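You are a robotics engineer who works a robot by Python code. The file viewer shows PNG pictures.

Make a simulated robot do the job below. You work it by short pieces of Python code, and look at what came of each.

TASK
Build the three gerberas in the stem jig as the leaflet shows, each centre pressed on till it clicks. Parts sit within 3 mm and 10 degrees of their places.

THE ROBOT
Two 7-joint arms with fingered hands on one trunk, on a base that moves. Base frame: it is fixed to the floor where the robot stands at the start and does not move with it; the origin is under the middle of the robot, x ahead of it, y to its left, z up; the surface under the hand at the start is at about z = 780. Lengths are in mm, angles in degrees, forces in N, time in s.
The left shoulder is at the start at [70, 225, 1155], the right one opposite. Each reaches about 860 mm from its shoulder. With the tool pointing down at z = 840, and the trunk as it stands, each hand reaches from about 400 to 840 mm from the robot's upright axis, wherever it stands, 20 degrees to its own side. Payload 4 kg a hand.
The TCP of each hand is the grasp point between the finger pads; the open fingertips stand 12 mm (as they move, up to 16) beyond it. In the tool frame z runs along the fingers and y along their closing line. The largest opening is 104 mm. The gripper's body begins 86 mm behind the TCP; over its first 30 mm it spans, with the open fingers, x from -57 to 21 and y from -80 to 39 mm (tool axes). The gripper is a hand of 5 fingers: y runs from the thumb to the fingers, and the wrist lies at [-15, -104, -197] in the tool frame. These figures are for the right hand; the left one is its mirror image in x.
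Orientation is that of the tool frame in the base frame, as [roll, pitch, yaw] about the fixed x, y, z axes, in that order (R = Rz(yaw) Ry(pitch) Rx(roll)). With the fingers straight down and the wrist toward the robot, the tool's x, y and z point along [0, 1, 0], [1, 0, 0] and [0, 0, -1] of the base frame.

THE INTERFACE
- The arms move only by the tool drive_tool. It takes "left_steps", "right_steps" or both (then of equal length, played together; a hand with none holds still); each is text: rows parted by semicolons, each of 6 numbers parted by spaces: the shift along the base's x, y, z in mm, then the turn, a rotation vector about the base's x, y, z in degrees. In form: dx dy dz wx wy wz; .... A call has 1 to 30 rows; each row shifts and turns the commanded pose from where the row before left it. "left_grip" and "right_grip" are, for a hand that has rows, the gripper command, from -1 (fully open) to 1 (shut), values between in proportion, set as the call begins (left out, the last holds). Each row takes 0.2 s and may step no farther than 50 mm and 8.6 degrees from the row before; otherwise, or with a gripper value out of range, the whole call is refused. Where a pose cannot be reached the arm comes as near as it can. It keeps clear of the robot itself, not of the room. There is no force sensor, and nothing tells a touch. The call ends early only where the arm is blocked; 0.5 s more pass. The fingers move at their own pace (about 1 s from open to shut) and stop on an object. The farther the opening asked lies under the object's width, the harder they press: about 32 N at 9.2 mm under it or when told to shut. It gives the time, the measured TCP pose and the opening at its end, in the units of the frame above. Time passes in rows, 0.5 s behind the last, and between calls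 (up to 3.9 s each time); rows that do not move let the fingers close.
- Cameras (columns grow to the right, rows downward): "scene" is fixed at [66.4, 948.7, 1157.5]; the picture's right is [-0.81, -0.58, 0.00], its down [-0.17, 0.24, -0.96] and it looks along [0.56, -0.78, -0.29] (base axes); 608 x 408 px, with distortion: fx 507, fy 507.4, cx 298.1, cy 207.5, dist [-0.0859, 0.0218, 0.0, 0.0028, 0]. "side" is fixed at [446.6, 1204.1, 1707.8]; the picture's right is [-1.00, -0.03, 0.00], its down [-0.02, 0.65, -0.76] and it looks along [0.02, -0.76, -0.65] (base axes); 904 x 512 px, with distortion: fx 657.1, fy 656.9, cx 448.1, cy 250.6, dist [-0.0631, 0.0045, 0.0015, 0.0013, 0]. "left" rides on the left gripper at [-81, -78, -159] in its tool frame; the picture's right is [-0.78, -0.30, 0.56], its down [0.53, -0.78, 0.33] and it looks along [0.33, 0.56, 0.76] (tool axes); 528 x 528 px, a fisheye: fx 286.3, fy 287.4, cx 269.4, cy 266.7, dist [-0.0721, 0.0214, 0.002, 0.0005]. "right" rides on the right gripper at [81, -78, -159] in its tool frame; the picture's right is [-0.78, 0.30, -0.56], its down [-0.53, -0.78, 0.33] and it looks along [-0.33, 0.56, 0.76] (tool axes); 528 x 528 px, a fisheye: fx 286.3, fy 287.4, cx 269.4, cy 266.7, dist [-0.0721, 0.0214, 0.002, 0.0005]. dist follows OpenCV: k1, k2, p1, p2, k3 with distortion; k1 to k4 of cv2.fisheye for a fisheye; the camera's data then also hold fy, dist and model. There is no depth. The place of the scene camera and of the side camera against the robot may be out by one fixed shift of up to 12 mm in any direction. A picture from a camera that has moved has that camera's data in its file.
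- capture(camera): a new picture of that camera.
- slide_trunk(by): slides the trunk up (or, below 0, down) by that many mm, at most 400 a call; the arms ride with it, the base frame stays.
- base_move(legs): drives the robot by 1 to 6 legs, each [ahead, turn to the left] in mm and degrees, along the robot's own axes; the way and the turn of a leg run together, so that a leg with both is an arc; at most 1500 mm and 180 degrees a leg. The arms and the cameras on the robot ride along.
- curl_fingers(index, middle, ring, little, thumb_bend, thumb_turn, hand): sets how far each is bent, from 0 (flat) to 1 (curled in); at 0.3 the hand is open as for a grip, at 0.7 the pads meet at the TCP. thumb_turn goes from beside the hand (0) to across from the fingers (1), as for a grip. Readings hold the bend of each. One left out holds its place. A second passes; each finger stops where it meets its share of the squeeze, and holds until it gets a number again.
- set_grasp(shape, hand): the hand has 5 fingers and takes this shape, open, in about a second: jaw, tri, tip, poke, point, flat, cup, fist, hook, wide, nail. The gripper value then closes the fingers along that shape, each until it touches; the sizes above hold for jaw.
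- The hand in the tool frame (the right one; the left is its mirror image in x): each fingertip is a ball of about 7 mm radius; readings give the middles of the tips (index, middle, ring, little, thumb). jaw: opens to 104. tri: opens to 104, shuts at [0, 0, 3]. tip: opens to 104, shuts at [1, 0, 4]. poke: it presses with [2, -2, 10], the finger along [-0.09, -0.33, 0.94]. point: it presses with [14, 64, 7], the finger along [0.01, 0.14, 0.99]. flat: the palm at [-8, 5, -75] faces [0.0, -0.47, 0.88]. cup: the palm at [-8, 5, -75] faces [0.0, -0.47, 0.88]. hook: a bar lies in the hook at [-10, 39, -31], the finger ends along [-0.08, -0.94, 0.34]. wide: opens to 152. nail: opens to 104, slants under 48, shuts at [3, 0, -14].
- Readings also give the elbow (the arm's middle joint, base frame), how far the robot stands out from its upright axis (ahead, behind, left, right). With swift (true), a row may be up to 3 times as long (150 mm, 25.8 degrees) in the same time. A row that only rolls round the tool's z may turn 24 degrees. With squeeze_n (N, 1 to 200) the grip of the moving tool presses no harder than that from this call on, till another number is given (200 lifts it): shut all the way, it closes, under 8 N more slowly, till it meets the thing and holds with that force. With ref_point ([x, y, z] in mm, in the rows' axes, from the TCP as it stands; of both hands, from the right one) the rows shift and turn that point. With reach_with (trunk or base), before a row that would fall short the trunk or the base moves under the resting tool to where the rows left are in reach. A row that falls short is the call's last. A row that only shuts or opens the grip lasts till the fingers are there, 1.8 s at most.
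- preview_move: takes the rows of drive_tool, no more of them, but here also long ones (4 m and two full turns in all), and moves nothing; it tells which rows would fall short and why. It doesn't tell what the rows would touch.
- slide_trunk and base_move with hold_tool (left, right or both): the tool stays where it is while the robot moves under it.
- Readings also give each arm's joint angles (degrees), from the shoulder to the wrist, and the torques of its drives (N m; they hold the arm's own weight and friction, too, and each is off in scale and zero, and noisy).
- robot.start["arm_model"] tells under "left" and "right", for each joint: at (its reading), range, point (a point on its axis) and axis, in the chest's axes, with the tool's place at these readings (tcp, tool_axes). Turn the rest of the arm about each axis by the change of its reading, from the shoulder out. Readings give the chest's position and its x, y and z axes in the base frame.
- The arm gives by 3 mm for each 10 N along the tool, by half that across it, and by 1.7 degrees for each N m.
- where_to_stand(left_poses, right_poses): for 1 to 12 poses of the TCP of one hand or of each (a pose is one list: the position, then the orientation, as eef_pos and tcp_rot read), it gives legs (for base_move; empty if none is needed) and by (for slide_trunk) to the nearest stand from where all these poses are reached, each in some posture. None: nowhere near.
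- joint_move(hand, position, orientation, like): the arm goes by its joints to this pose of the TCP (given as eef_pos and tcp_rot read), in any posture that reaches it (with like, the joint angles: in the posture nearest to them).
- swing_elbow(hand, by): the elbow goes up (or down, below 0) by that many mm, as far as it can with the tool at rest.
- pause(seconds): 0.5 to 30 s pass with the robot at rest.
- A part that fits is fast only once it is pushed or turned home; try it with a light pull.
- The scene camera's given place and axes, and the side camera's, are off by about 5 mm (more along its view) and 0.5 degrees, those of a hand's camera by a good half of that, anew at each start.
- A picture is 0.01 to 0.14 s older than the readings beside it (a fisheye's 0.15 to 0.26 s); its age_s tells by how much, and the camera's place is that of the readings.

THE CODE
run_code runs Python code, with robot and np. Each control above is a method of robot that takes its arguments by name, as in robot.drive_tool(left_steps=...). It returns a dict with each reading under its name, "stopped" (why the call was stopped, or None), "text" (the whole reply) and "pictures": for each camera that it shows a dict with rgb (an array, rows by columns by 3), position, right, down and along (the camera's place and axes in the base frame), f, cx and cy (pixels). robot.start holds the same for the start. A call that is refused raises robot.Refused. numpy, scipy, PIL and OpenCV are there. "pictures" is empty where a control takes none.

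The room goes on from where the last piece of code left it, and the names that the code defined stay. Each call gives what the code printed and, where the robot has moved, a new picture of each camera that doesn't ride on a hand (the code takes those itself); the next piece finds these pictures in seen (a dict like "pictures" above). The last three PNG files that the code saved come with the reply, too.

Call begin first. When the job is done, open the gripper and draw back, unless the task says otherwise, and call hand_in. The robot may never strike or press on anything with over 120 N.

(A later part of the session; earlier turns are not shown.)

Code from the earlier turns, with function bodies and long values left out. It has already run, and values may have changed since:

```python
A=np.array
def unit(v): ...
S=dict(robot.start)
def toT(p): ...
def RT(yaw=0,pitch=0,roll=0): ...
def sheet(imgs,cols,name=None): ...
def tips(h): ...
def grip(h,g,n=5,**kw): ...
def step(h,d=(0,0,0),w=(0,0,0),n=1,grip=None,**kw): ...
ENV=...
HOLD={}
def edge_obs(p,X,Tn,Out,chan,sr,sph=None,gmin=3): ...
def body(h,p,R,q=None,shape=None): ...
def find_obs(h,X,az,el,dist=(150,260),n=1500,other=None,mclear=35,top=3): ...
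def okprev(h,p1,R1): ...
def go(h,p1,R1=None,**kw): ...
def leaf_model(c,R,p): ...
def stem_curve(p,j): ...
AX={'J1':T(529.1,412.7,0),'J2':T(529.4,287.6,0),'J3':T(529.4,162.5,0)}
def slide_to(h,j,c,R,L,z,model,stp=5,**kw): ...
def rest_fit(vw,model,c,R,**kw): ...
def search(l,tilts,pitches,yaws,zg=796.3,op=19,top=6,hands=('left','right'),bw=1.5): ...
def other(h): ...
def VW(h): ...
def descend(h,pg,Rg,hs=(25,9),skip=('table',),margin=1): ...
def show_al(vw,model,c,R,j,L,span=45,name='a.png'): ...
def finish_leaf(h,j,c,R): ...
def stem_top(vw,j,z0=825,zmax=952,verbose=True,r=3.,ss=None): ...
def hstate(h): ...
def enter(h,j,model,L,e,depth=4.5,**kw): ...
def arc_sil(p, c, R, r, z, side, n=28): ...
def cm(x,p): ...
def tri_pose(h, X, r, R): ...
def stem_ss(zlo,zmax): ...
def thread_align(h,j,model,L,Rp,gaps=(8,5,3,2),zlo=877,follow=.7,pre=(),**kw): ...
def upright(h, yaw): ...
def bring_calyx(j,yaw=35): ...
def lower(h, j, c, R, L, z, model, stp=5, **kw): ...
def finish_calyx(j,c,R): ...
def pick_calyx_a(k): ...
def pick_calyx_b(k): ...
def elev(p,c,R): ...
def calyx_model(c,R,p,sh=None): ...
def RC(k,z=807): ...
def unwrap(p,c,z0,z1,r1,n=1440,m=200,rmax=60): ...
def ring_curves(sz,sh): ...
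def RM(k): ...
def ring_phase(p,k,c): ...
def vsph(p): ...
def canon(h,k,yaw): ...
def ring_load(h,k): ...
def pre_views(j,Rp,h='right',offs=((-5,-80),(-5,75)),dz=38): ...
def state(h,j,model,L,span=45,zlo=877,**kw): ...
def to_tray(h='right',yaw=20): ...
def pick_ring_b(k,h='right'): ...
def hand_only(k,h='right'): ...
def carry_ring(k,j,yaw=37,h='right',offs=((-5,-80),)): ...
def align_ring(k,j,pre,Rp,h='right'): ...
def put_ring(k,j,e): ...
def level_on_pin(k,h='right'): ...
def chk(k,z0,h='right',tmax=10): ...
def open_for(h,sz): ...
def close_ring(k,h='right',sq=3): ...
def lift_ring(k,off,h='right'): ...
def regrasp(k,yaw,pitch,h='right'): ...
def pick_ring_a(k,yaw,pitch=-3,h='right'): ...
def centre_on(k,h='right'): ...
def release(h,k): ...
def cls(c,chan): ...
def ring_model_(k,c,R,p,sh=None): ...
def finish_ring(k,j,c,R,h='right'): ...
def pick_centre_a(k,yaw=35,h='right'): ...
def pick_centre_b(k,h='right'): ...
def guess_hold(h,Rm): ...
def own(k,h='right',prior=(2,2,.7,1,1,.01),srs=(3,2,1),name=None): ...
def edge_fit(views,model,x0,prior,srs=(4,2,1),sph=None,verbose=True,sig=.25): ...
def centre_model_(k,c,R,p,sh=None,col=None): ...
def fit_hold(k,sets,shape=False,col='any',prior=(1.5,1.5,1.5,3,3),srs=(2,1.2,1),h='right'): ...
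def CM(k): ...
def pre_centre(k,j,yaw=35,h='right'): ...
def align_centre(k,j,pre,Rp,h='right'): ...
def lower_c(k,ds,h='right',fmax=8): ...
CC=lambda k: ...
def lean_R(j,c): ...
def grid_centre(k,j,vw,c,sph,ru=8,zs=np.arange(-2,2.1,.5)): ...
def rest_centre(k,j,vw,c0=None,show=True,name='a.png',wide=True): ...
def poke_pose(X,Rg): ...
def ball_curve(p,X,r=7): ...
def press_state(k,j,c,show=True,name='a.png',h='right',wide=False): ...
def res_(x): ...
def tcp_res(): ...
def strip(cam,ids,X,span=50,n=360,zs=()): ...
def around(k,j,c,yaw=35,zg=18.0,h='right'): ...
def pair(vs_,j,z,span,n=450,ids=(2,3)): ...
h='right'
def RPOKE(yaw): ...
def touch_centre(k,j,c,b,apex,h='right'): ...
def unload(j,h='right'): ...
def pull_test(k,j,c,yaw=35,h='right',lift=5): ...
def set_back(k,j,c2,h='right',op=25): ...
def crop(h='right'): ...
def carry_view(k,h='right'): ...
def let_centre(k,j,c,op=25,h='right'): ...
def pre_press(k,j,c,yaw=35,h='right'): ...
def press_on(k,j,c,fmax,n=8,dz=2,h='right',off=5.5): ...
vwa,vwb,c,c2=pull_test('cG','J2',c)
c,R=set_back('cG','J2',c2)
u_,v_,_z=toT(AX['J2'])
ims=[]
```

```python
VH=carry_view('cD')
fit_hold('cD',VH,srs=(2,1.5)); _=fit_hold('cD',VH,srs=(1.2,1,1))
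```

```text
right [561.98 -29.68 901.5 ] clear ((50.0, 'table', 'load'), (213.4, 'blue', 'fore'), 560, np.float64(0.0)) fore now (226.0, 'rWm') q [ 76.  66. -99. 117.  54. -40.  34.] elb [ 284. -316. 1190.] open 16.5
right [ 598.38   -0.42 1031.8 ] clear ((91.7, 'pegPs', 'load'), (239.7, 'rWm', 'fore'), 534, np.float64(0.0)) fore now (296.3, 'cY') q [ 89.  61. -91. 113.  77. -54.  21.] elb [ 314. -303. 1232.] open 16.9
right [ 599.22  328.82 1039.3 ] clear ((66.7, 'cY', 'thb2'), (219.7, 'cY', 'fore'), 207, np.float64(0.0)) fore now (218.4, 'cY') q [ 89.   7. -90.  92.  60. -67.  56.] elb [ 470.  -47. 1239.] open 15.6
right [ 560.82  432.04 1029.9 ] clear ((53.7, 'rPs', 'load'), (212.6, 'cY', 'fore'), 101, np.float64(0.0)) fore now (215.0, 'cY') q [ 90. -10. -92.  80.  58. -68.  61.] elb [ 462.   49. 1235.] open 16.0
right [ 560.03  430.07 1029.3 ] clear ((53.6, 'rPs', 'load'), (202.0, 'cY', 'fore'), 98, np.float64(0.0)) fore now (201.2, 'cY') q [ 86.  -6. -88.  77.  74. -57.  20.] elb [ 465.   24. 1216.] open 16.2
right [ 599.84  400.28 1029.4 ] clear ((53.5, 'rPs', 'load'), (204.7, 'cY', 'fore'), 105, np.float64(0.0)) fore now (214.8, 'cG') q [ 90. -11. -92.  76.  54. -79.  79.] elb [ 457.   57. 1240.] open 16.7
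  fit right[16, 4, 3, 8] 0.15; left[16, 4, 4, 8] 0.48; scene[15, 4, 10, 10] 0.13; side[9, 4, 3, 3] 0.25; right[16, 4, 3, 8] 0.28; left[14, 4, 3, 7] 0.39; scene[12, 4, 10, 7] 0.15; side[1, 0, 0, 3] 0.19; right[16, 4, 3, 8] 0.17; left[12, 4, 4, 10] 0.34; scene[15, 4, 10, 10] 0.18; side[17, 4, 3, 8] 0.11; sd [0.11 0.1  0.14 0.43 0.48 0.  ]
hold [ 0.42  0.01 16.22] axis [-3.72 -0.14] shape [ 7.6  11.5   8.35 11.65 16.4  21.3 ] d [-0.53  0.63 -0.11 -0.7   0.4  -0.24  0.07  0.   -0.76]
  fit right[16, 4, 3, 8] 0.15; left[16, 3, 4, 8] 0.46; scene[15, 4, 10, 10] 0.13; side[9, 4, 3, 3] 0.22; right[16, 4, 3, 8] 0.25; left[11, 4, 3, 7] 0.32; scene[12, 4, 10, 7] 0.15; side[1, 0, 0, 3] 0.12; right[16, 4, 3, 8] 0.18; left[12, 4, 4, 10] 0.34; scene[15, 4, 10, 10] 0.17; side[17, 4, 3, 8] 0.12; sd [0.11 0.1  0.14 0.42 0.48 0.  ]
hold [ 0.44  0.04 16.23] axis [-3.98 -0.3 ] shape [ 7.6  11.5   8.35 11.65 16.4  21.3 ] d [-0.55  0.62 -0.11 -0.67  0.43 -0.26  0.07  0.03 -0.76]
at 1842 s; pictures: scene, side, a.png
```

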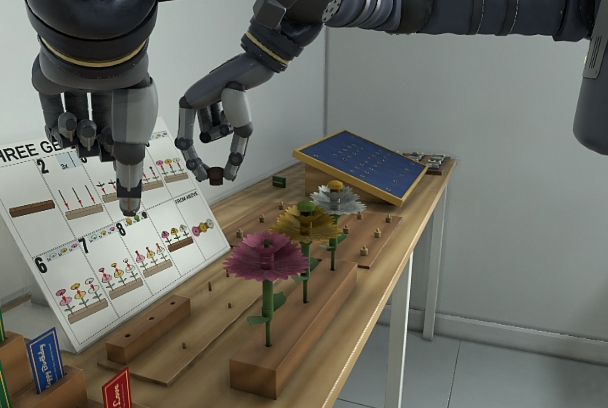

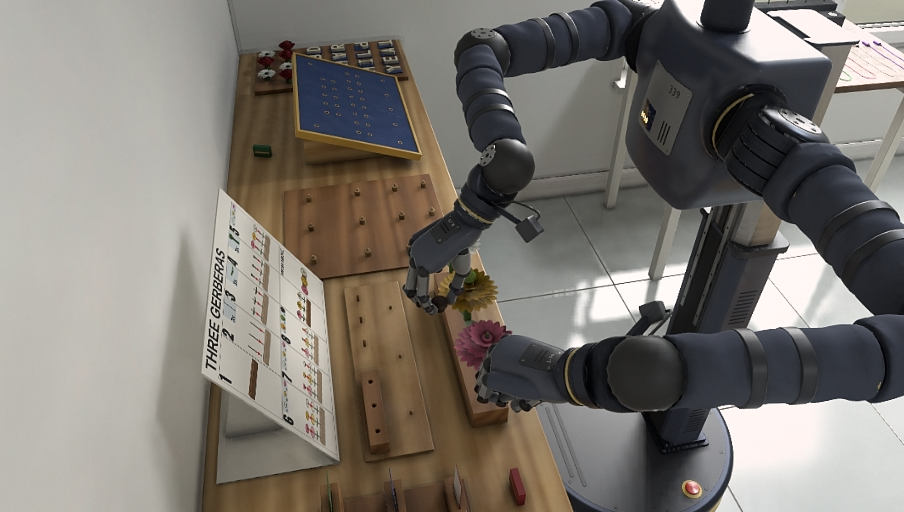

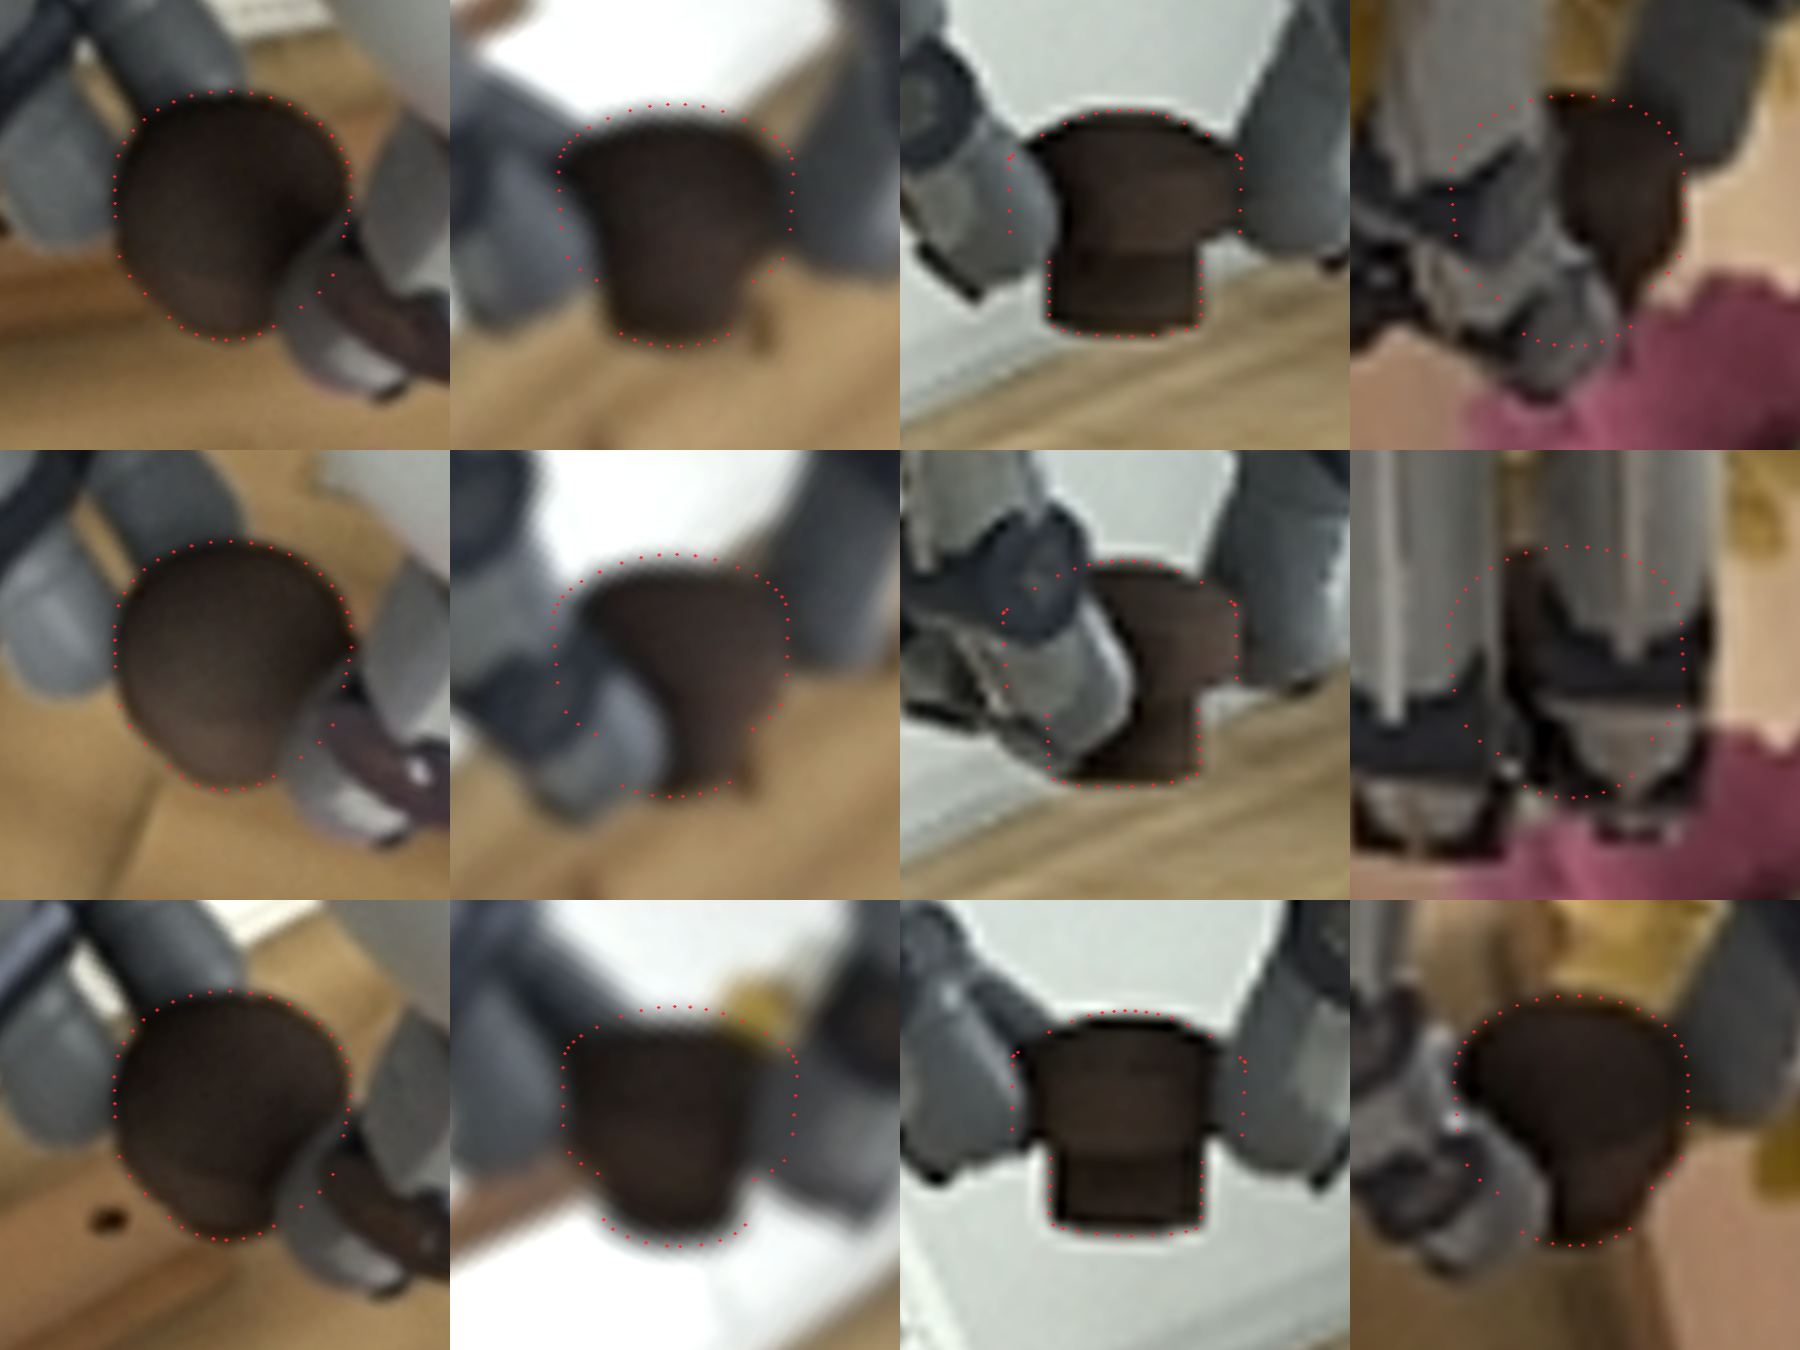

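```python
pre,Rp=pre_centre('cD','J1')
vw,c,R,e=align_centre('cD','J1',pre,Rp)
```

```text
right [ 523.72  367.15 1026.4 ] clear ((51.5, 'rPs', 'load'), (215.9, 'cG', 'fore'), 147, np.float64(0.0)) fore now (219.7, 'cY') q [ 91.  -1. -93.  99.  56. -75.  68.] elb [ 470.   -3. 1242.] open 16.7
right [524.97 368.08 990.4 ] clear ((20.3, 'rPs', 'load'), (188.5, 'cG', 'fore'), 166, np.float64(0.0)) fore now (187.8, 'cG') q [ 87.  -1. -96.  98.  50. -73.  70.] elb [ 467.   -3. 1220.] open 16.7
  stem [529.18 412.58] [529.41 411.95] | right n9 -0.04; left n1 -0.64; scene n10 +0.02 sd [0.61 0.22]
right [502.81 383.21 992.6 ] clear ((17.1, 'rPs', 'load'), (194.8, 'cY', 'fore'), 157, np.float64(0.0)) fore now (184.0, 'cY') q [ 83.  -4. -92.  99.  47. -80.  70.] elb [ 464.   18. 1197.] open 16.7
  stem [529.23 412.62] [529.09 411.79] | right n9 -0.04; left n3 -1.63; scene n15 +0.02 sd [0.14 0.07]
  stem [529.18 412.6 ] [528.89 411.84] | right n9 -0.07; scene n10 -0.03; right n9 +0.00 sd [0.54 0.15]
right [527.16 412.41 990.5 ] clear ((15.0, 'rPs', 'load'), (179.8, 'cY', 'fore'), 122, np.float64(0.0)) fore now (179.2, 'cY') q [ 83.  -8. -91.  89.  48. -76.  65.] elb [ 460.   41. 1195.] open 16.7
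  fit right[16, 4, 3, 6] 0.29; left[14, 6, 3, 3] 0.71; scene[14, 4, 10, 10] 0.21; side[6, 4, 3, 0] 0.29; sd [0.11 0.13 0.08 0.52 0.54 0.01]
  part [529.73 411.42 974.17] rot [ 0.42 -0.06 -8.43] in tool [ 0.25  0.4  17.1 ]
  MOUTH err [ -0.84   0.42 -15.87] turn [-0.2   0.01 -0.  ]
  fit right[16, 4, 3, 7] 0.28; left[16, 6, 3, 5] 0.37; scene[14, 4, 10, 10] 0.20; side[7, 4, 3, 1] 0.08; sd [0.11 0.13 0.08 0.53 0.52 0.01]
  part [528.4  412.5  967.38] rot [ 0.67  0.11 -8.48] in tool [ 0.45  0.38 16.85]
  MOUTH err [ 0.49 -0.65 -9.08] turn [-0.46 -0.14 -0.  ]
  fit right[16, 4, 3, 7] 0.27; left[15, 6, 3, 6] 0.50; scene[14, 4, 9, 10] 0.18; side[8, 4, 3, 1] 0.20; sd [0.12 0.13 0.09 0.53 0.55 0.01]
  part [528.95 411.29 962.45] rot [ 0.82  0.06 -8.42] in tool [ 0.75  0.36 16.56]
  MOUTH err [-0.06  0.55 -4.15] turn [-0.6  -0.08 -0.  ]
  fit right[15, 4, 3, 5] 0.47; left[17, 6, 3, 6] 0.44; scene[14, 4, 10, 10] 0.21; side[7, 4, 3, 1] 0.16; sd [0.13 0.14 0.09 0.57 0.57 0.01]
  part [529.09 411.76 961.16] rot [ 0.95  0.57 -8.41] in tool [ 1.05  0.54 17.18]
  MOUTH err [-0.2   0.08 -2.86] turn [-0.77 -0.58 -0.  ]
  fit right[16, 4, 3, 6] 0.49; left[16, 6, 3, 6] 0.50; scene[14, 4, 10, 10] 0.22; side[7, 4, 2, 2] 0.23; sd [0.13 0.14 0.09 0.54 0.56 0.01]
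  part [528.68 412.22 960.79] rot [ 1.16  0.79 -8.46] in tool [ 1.   0.3 17.2]
  MOUTH err [ 0.2  -0.38 -2.49] turn [-0.99 -0.78 -0.  ]
at 1856 s; pictures: scene, side, b.png, a.png
```

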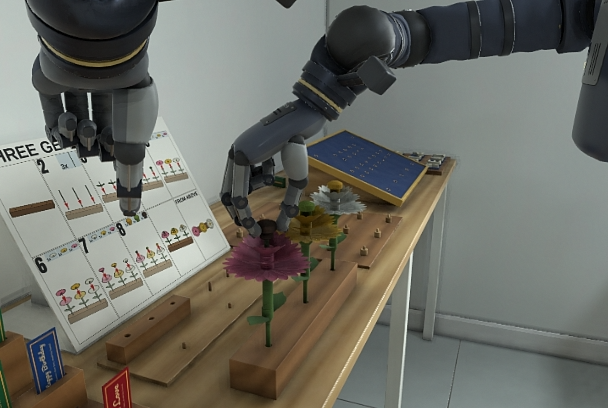

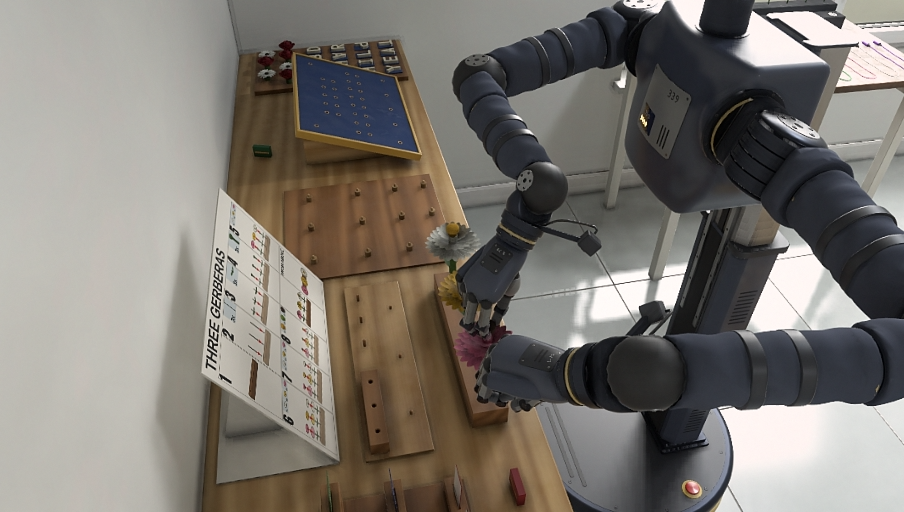

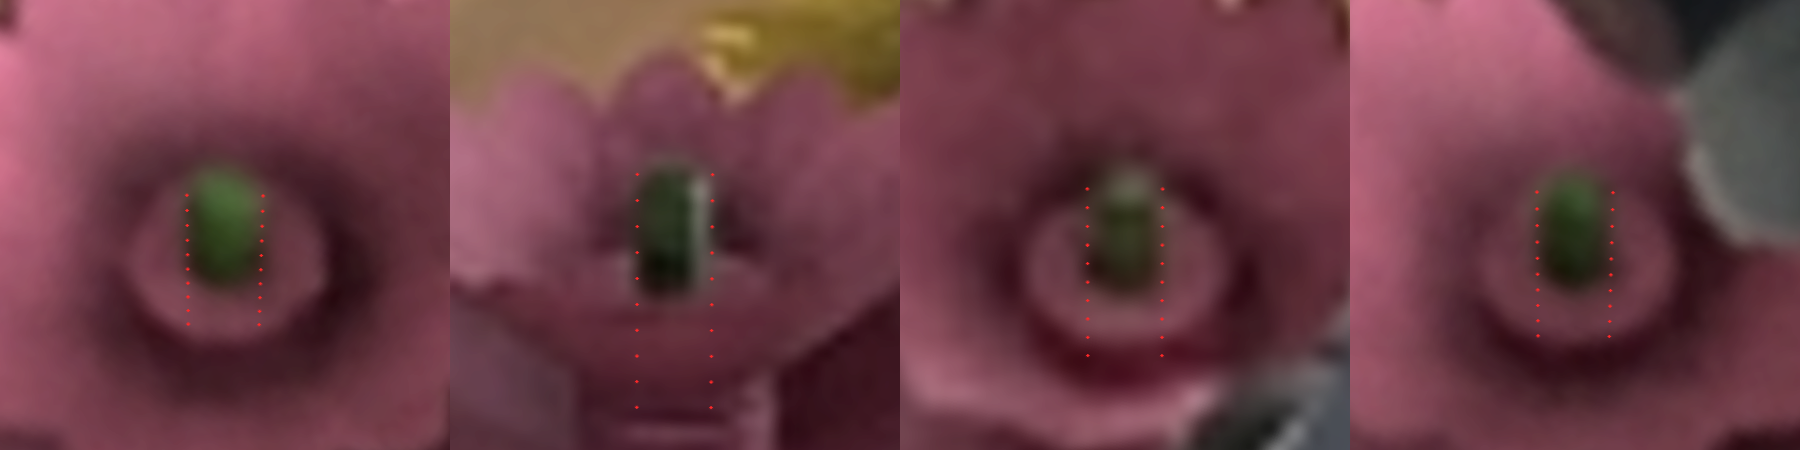

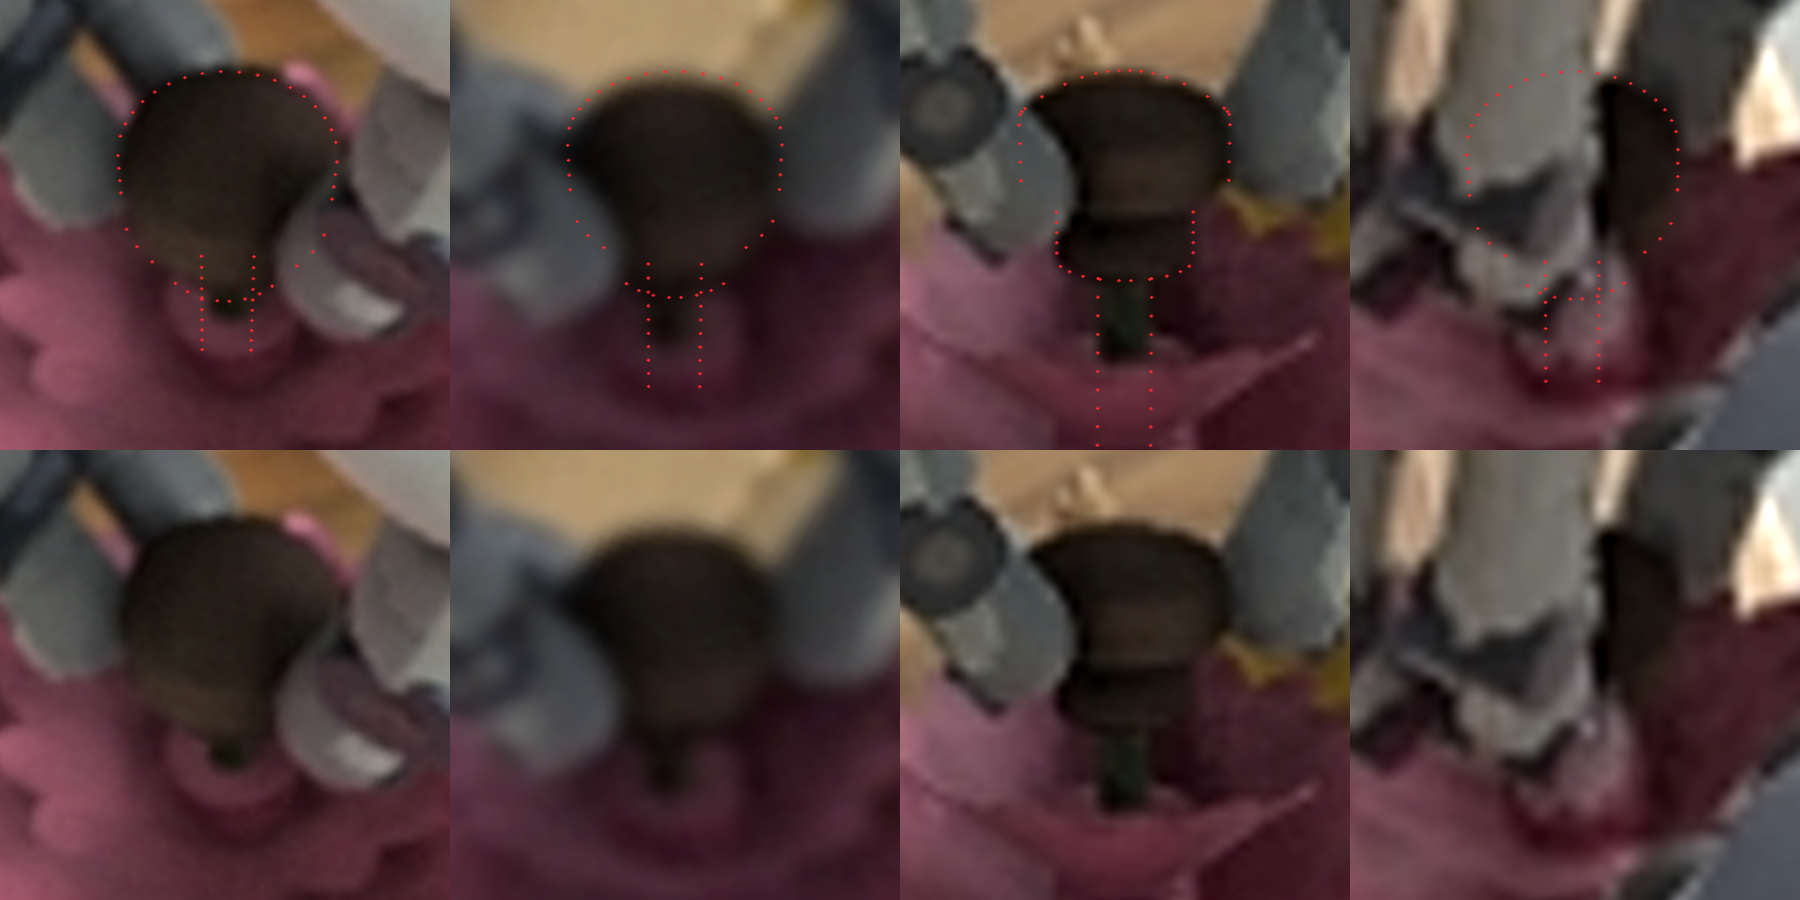

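```python
vw,c,R=lower_c('cD',[(.6,-.1,-2.5),(0,0,-1.7),(0,0,-1.7)])
```

```text
part [529.81 411.85 958.58] rot [ 1.54  0.2  -8.35] in tool [ 0.94  0.75 16.98]
   tcp [529.15 411.62 975.59] F [ 0.72  1.78 -0.09] slip [-0.06  0.44 -0.22] open 16.7
  part [528.69 412.98 957.07] rot [ 2.09  0.03 -8.49] in tool [ 1.25  0.02 16.02]
   tcp [528.81 412.85 973.14] F [ 0.4   0.32 -0.19] slip [ 0.25 -0.29 -1.18] open 17.8
resists
at 1860 s; pictures: scene, side, a.png
```

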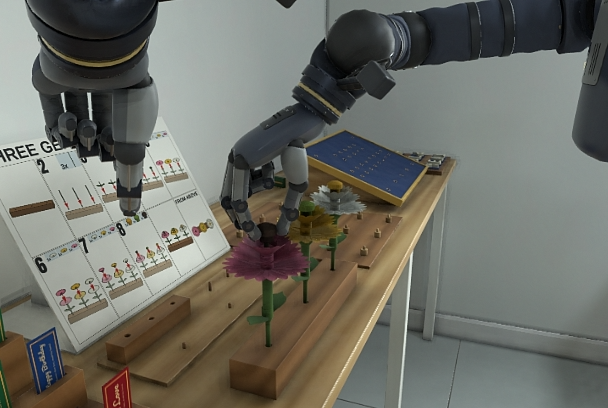

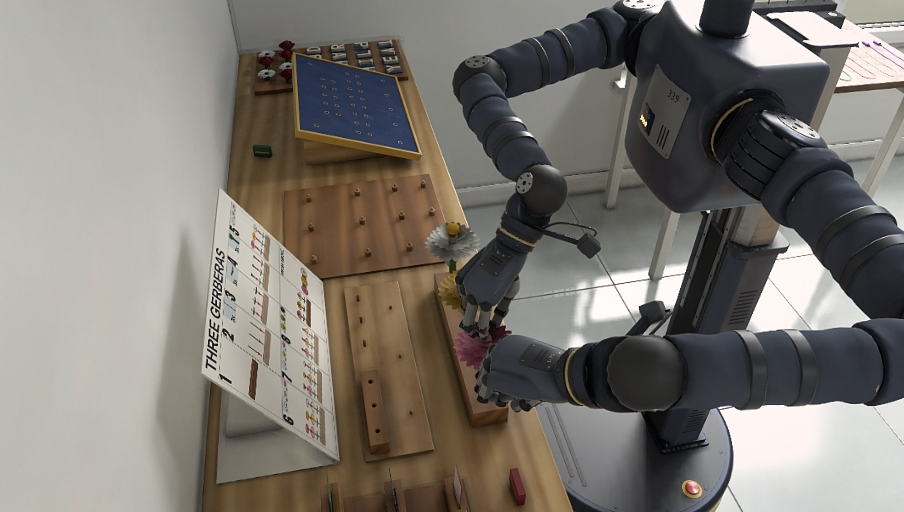

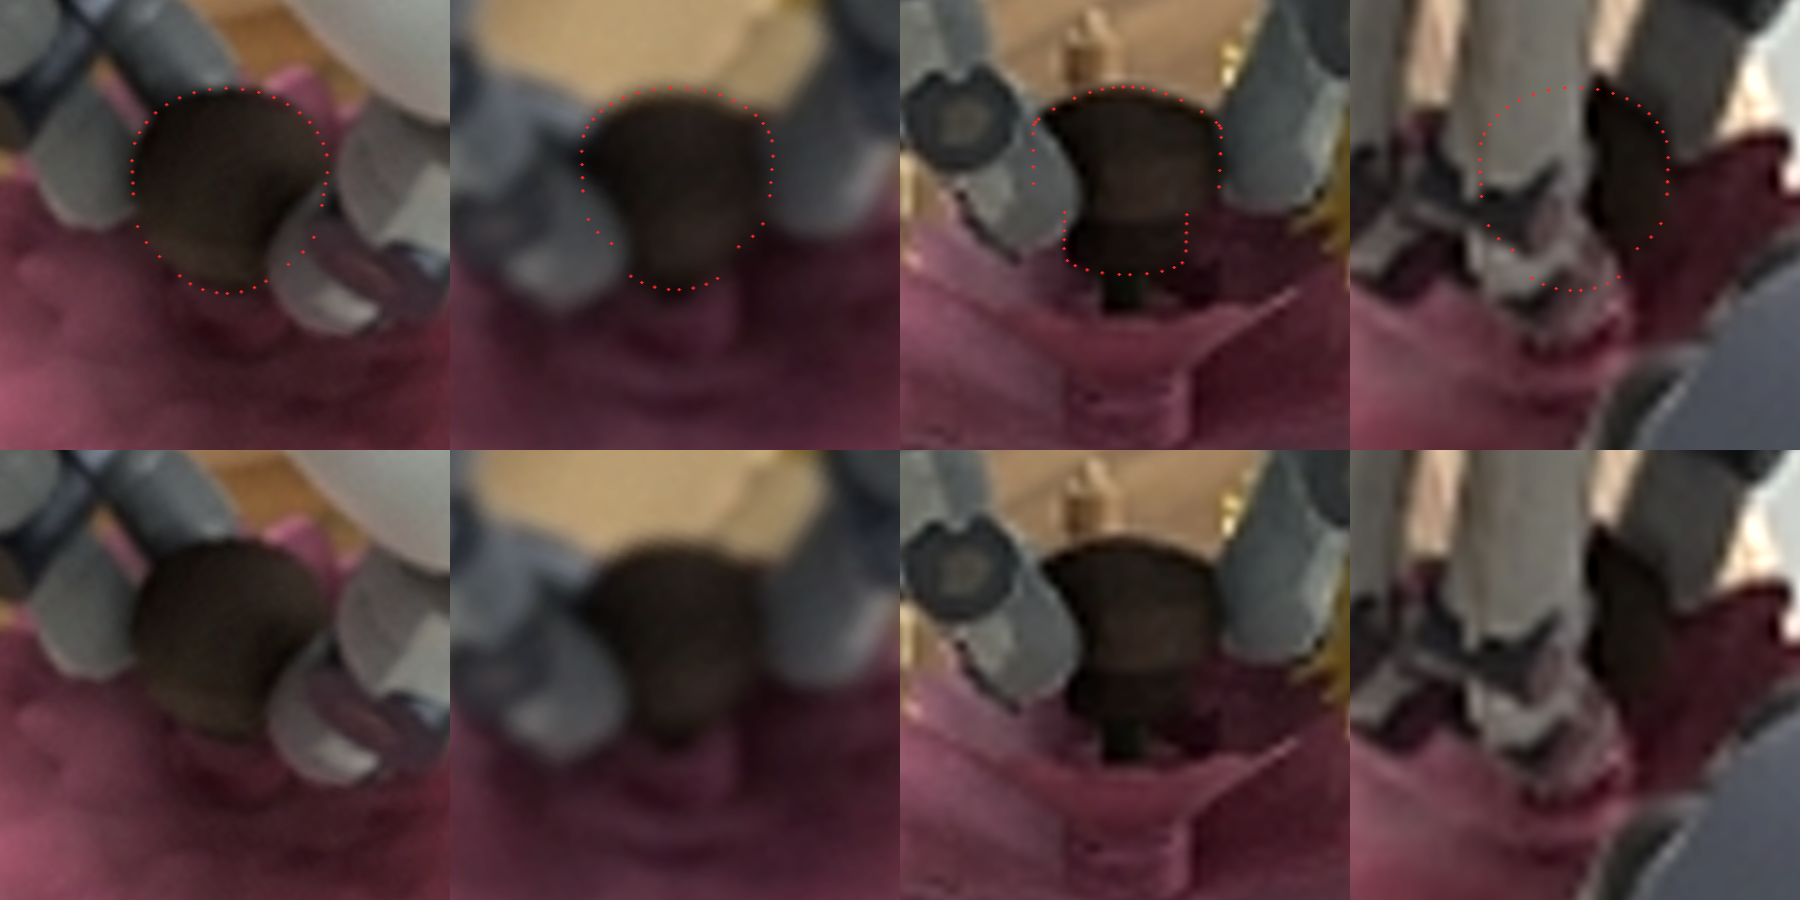

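```python
vw,c,R=lower_c('cD',[(.3,-.4,-1.5),(0,0,-1.5)],fmax=3)
```

```text
part [529.66 411.34 955.7 ] rot [ 2.34  0.05 -8.39] in tool [ 0.93  0.31 16.64]
   tcp [529.36 411.37 972.37] F [ 0.29  0.39 -0.09] slip [-0.32  0.29  0.62] open 17.9
  part [530.2  411.32 953.53] rot [ 2.2  -0.51 -8.4 ] in tool [ 0.83  0.36 16.53]
   tcp [529.81 411.39 970.08] F [ 0.85  0.93 -0.98] slip [-0.42  0.34  0.51] open 17.9
at 1864 s; pictures: scene, side, a.png
```

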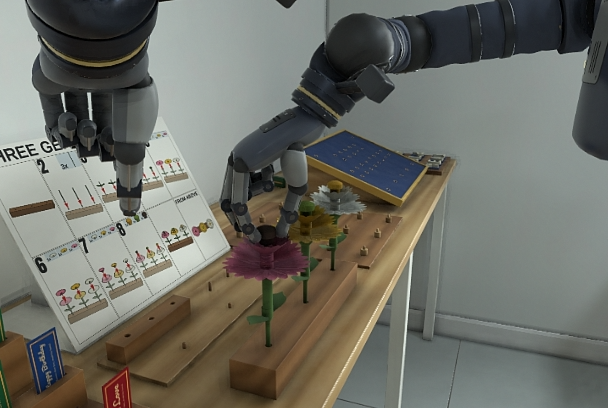

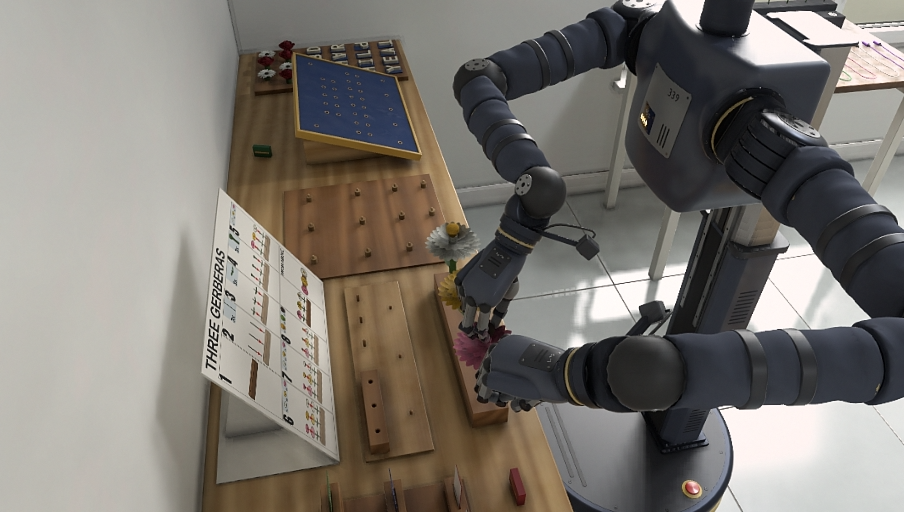

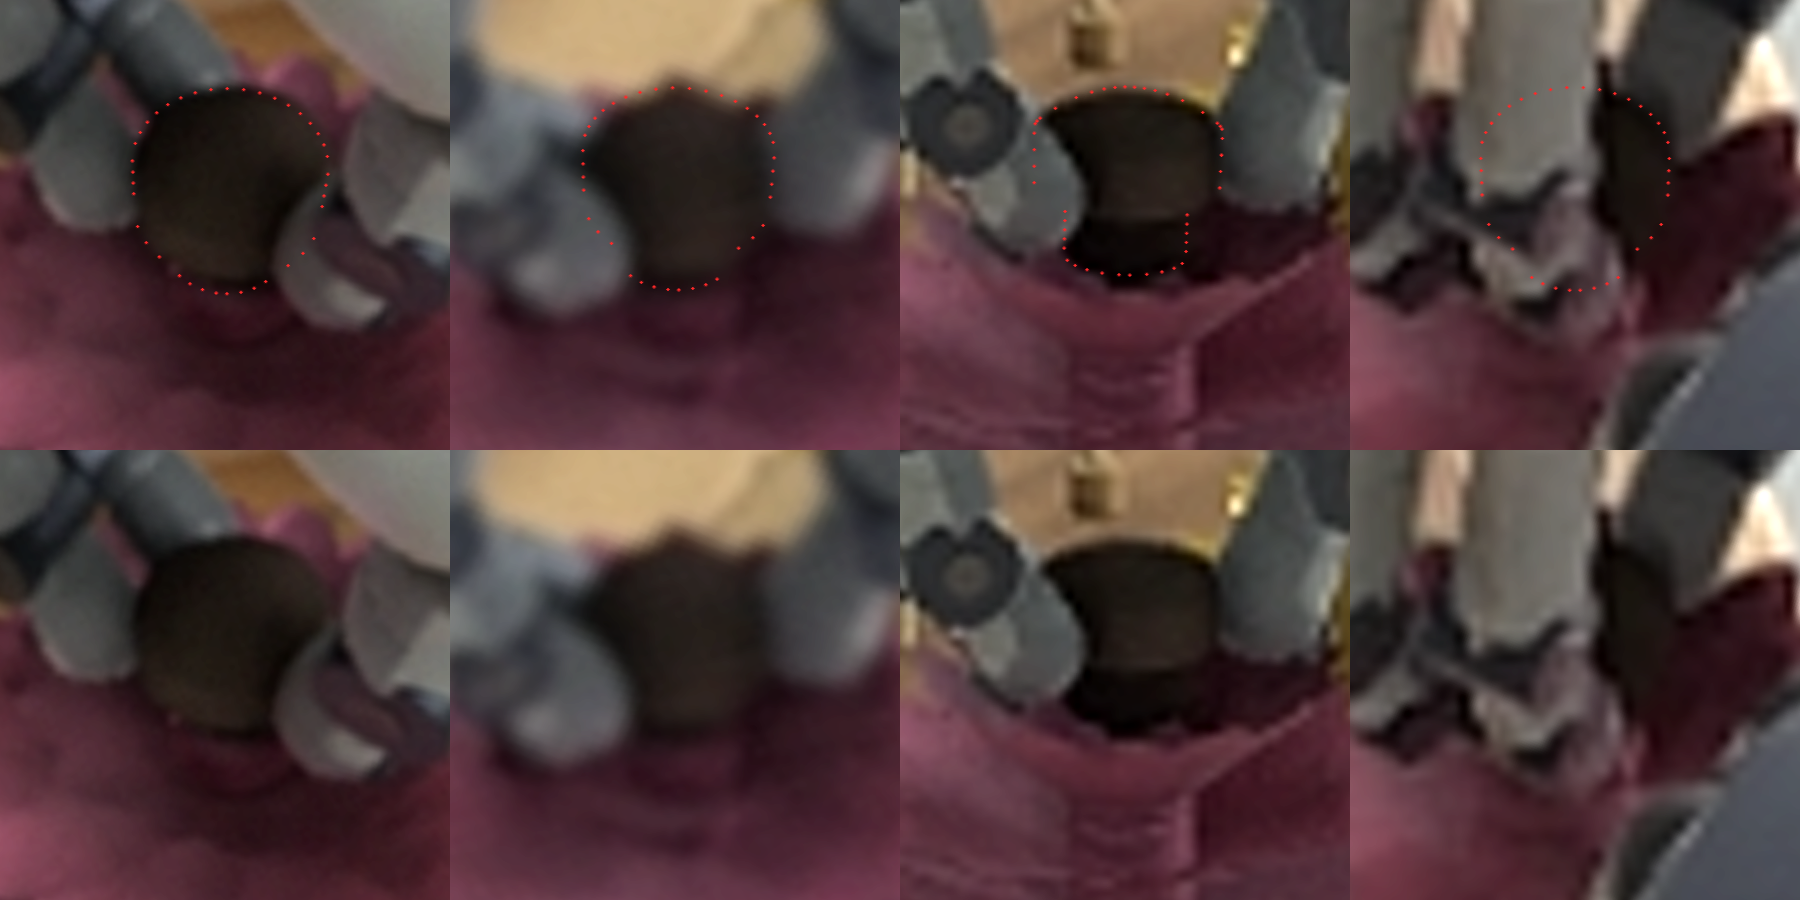

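```python
vw,c,R=lower_c('cD',[(-.8,1,-1.2)],fmax=3)
c,R=let_centre('cD','J1',c)
```

```text
part [528.78 412.43 952.46] rot [ 1.51 -1.07 -8.47] in tool [ 0.56 -0.08 16.07]
   tcp [528.6  412.93 968.53] F [ 0.35 -0.21 -0.21] slip [-0.27 -0.44 -0.46] open 18.0
right open 23.0 bend [0.61, 0.6, 0.97, 0.98, 0.61, 1.0] tips [[9.0, 20.1, 3.8], [-9.7, 20.2, 3.9], [-25.2, -5.9, -58.9], [-36.5, -6.9, -64.7], [0.7, -20.7, 3.0]]
  grid [526.72 412.42 949.8 ]
  fit right[18, 6, 4, 8] 0.21; left[11, 6, 4, 8] 0.26; scene[18, 8, 10, 10] 0.31; side[9, 4, 3, 4] 0.12; sd [0.08 0.07 0.09]
  centre cD [527.01 412.47 949.68] off axis [-2.09 -0.23]
[ 1.95 -1.44 19.44]
  grid [529.84 411.49 949.8 ]
  fit right[17, 7, 5] 0.47; left[10, 8, 5, 8] 0.21; scene[18, 8, 10, 10] 0.14; side[10, 8, 6, 8] 0.18; sd [0.08 0.09 0.09]
  centre cD [529.54 411.73 949.85] off axis [ 0.44 -0.97]
at 1876 s; pictures: scene, side, a.png, b.png
```

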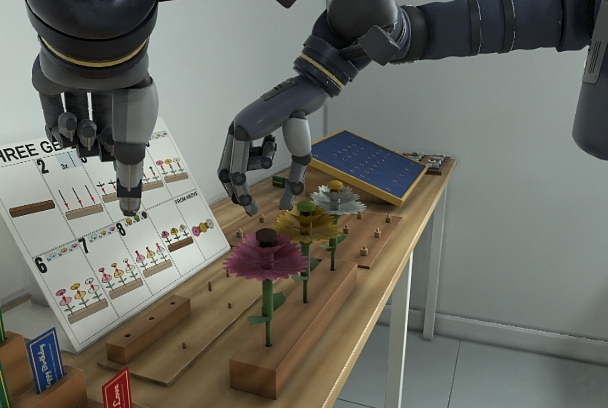

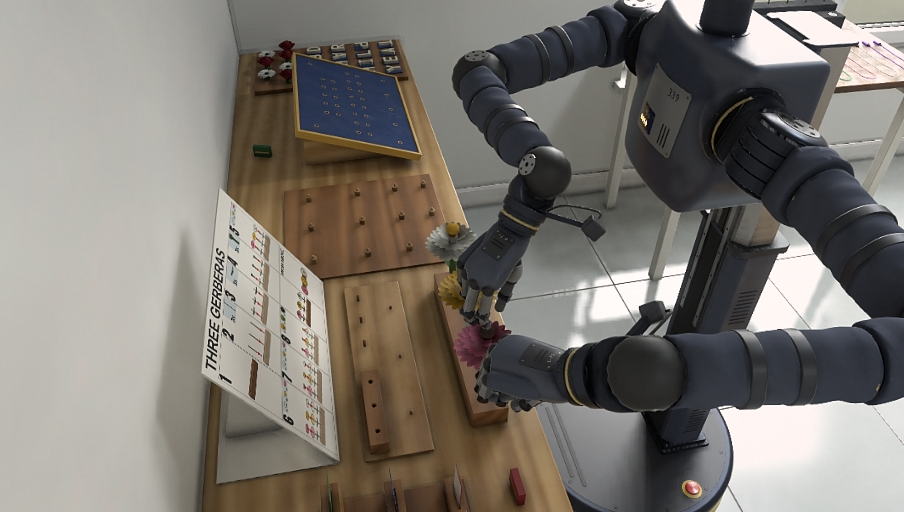

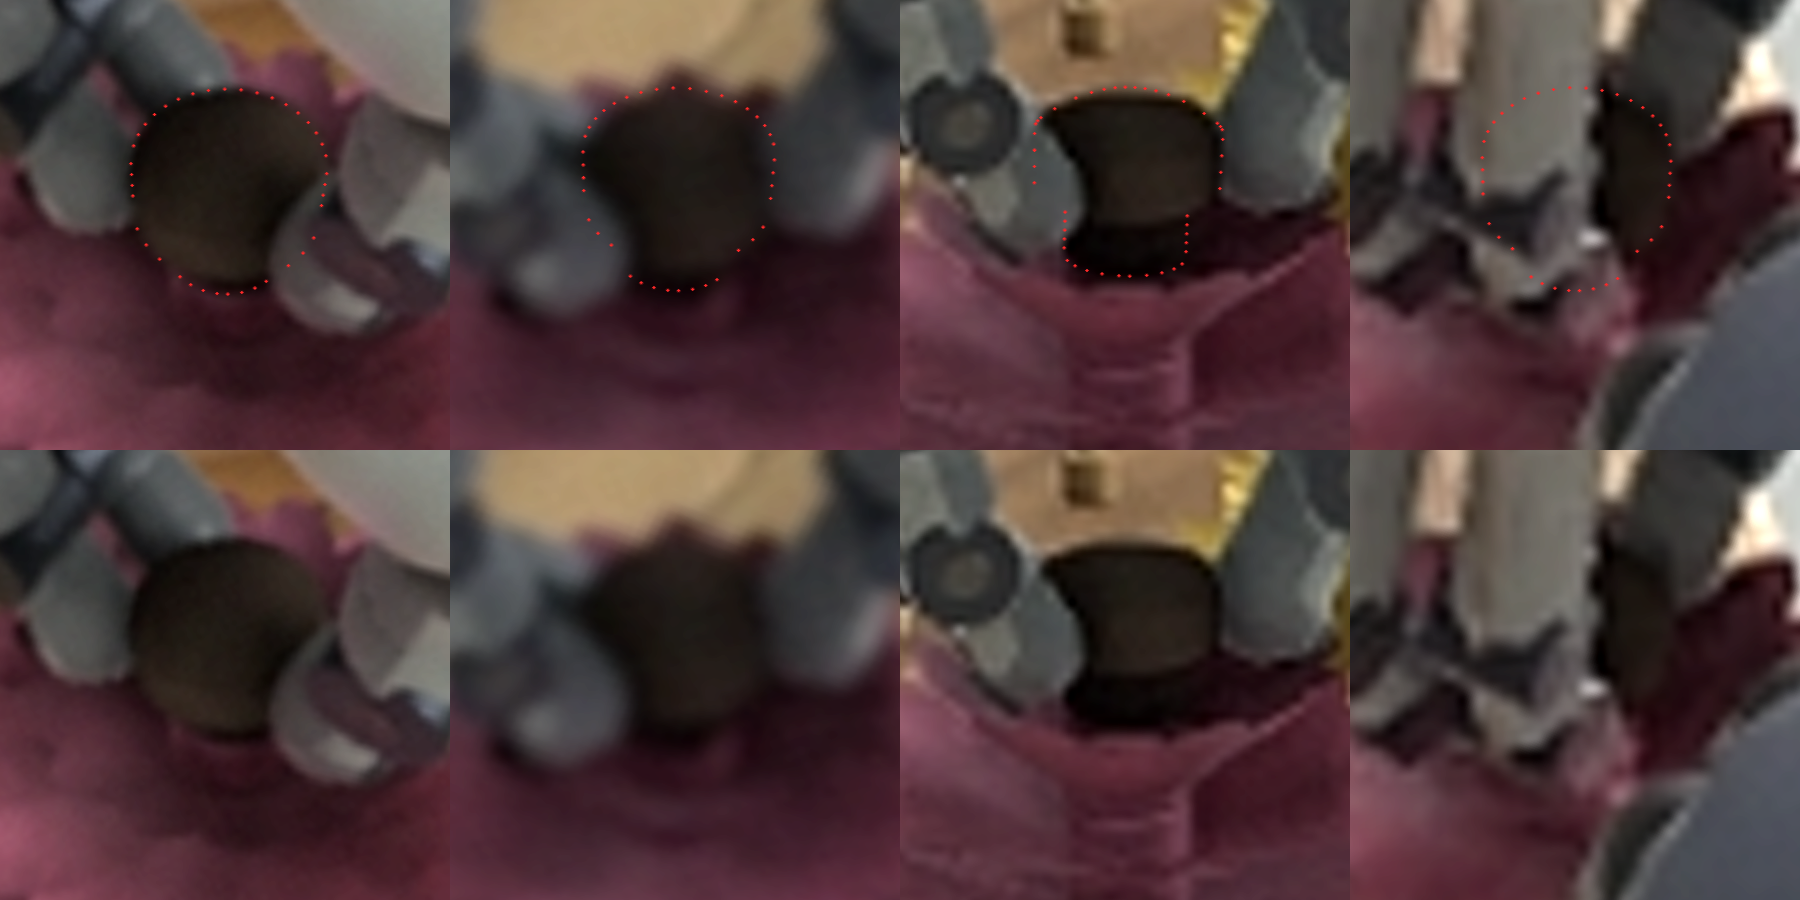

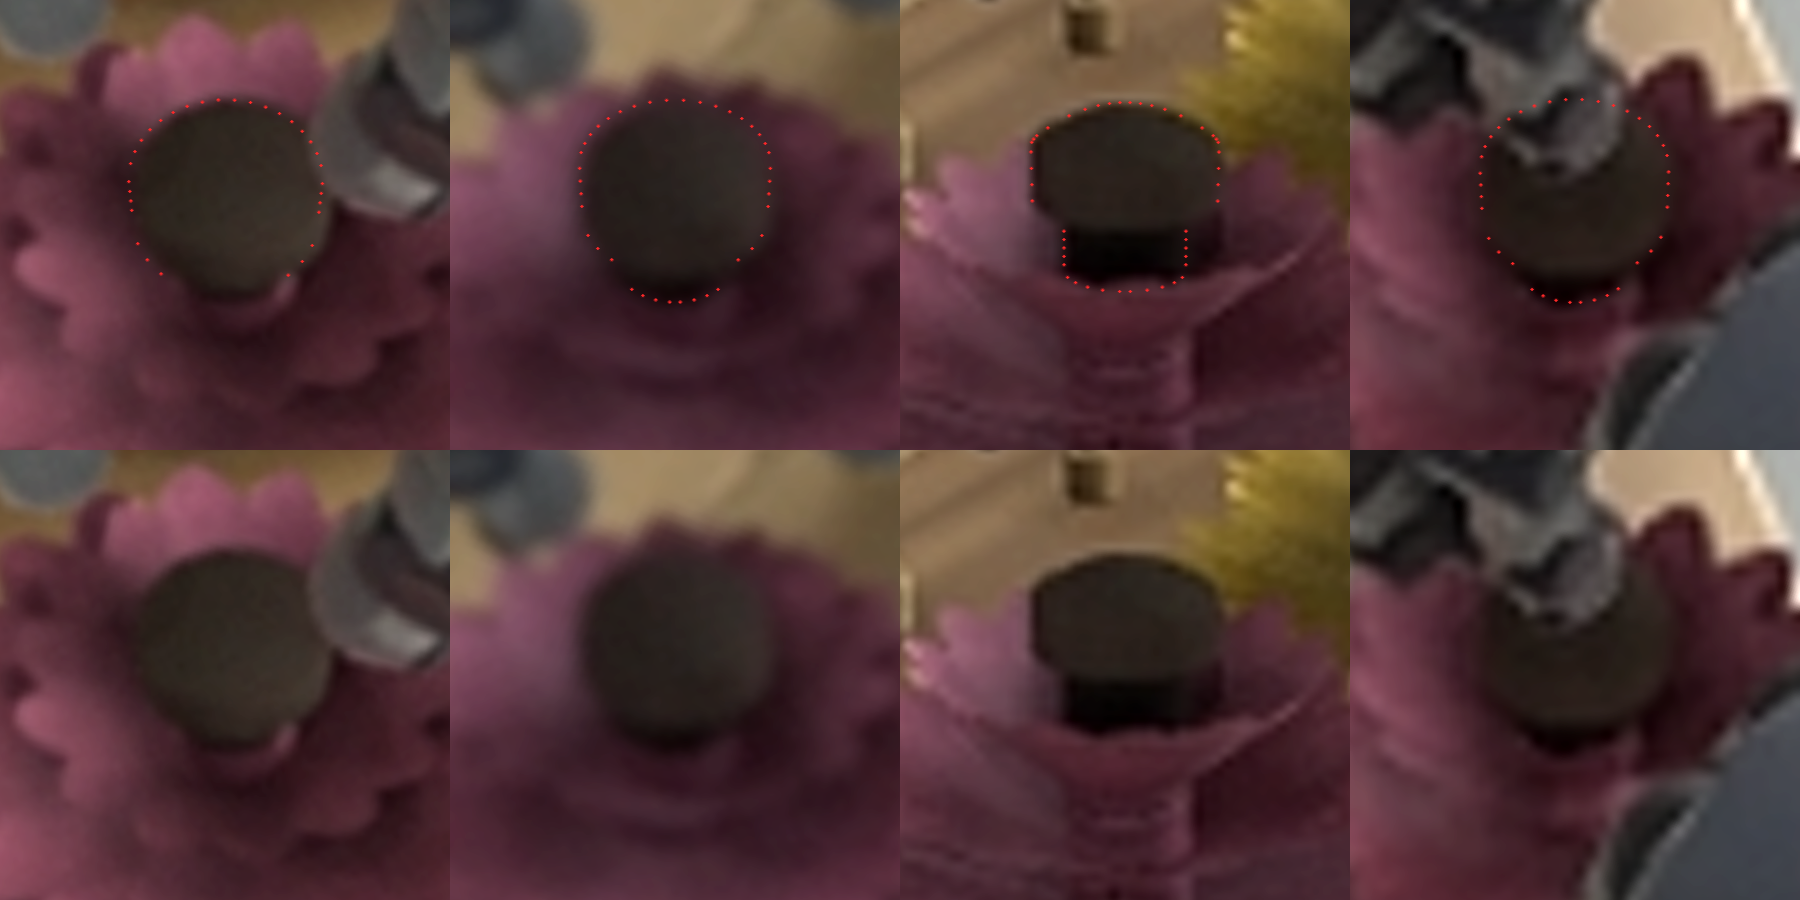

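```python
fd=unit(A([-.12,-.34,.933]))
vw,c,b,apex,Fo=pre_press('cD','J1',c)
if np.linalg.norm((b-apex)[:2])<3: vw,c,b,apex,Fo=touch_centre('cD','J1',c,b,apex)
```

```text
right [ 529.65  412.94 1039.2 ] clear ((42.2, 'rPs', 'idx2'), (196.6, 'cY', 'fore'), 121, np.float64(0.0)) fore now (204.8, 'cY') q [ 86.  -7. -86.  90.  54. -77.  63.] elb [ 462.   30. 1213.] open 24.3
right [ 530.08  407.89 1036.4 ] clear ((64.1, 'rPs', 'thb2'), (167.9, 'cY', 'fore'), 138, np.float64(0.0)) fore now (172.1, 'cY') q [ 80.   3. -90. 106.  26. -68.  80.] elb [ 464.  -24. 1174.] open 0.0
right [530.17 408.69 993.6 ] clear ((21.1, 'rPs', 'thb2'), (141.7, 'cY', 'fore'), 155, np.float64(0.0)) fore now (139.7, 'cY') q [ 74.   3. -93. 104.  20. -65.  81.] elb [ 459.  -20. 1145.] open 0.0
  F [0. 0. 0.] centre [529.54 411.89 949.98] off axis [ 0.44 -0.81] ball-apex [ 1.25  1.18 19.77] cmd-meas [-0.8  -0.55 -0.07] tip [2.6 1.1 3.1]
  F [0. 0. 0.] centre [529.64 411.62 949.72] off axis [ 0.54 -1.08] ball-apex [-0.7  -1.51  9.02] cmd-meas [-0.49  1.05  0.63] tip [2.6 1.1 3.1]
  F [ 2.16  4.19 -2.14] centre [529.72 411.56 949.43] off axis [ 0.62 -1.14] ball-apex [-0.02  0.39  7.55] cmd-meas [-0.98  0.14  0.2 ] tip [2.6 1.1 3.1]
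  F [ 1.97  4.53 -2.13] centre [527.68 411.46 950.5 ] off axis [-1.42 -1.24] ball-apex [ 0.2  -0.99  4.95] cmd-meas [-0.4   0.24 -0.43] tip [ 2.3 -1.   2.9]
  F [1.7  2.96 0.83] centre [529.26 411.52 949.08] off axis [ 0.16 -1.18] ball-apex [1.17 1.18 6.8 ] cmd-meas [-0.47 -0.04 -1.67] tip [2.4 2.4 3.3]
  F [1.63 2.94 4.06] centre [528.7  411.71 949.18] off axis [-0.4  -0.99] ball-apex [ 0.03 -0.76  4.59] cmd-meas [-0.95 -0.42 -2.12] tip [ 1.9 -0.8  3.1]
  F [1.86 3.36 3.98] centre [527.8  411.94 949.8 ] off axis [-1.3  -0.76] ball-apex [-0.14 -0.33  4.05] cmd-meas [-1.27 -0.2  -2.21] tip [ 3.  -2.2  2.3]
at 1894 s; pictures: scene, side, b.png, a.png
```

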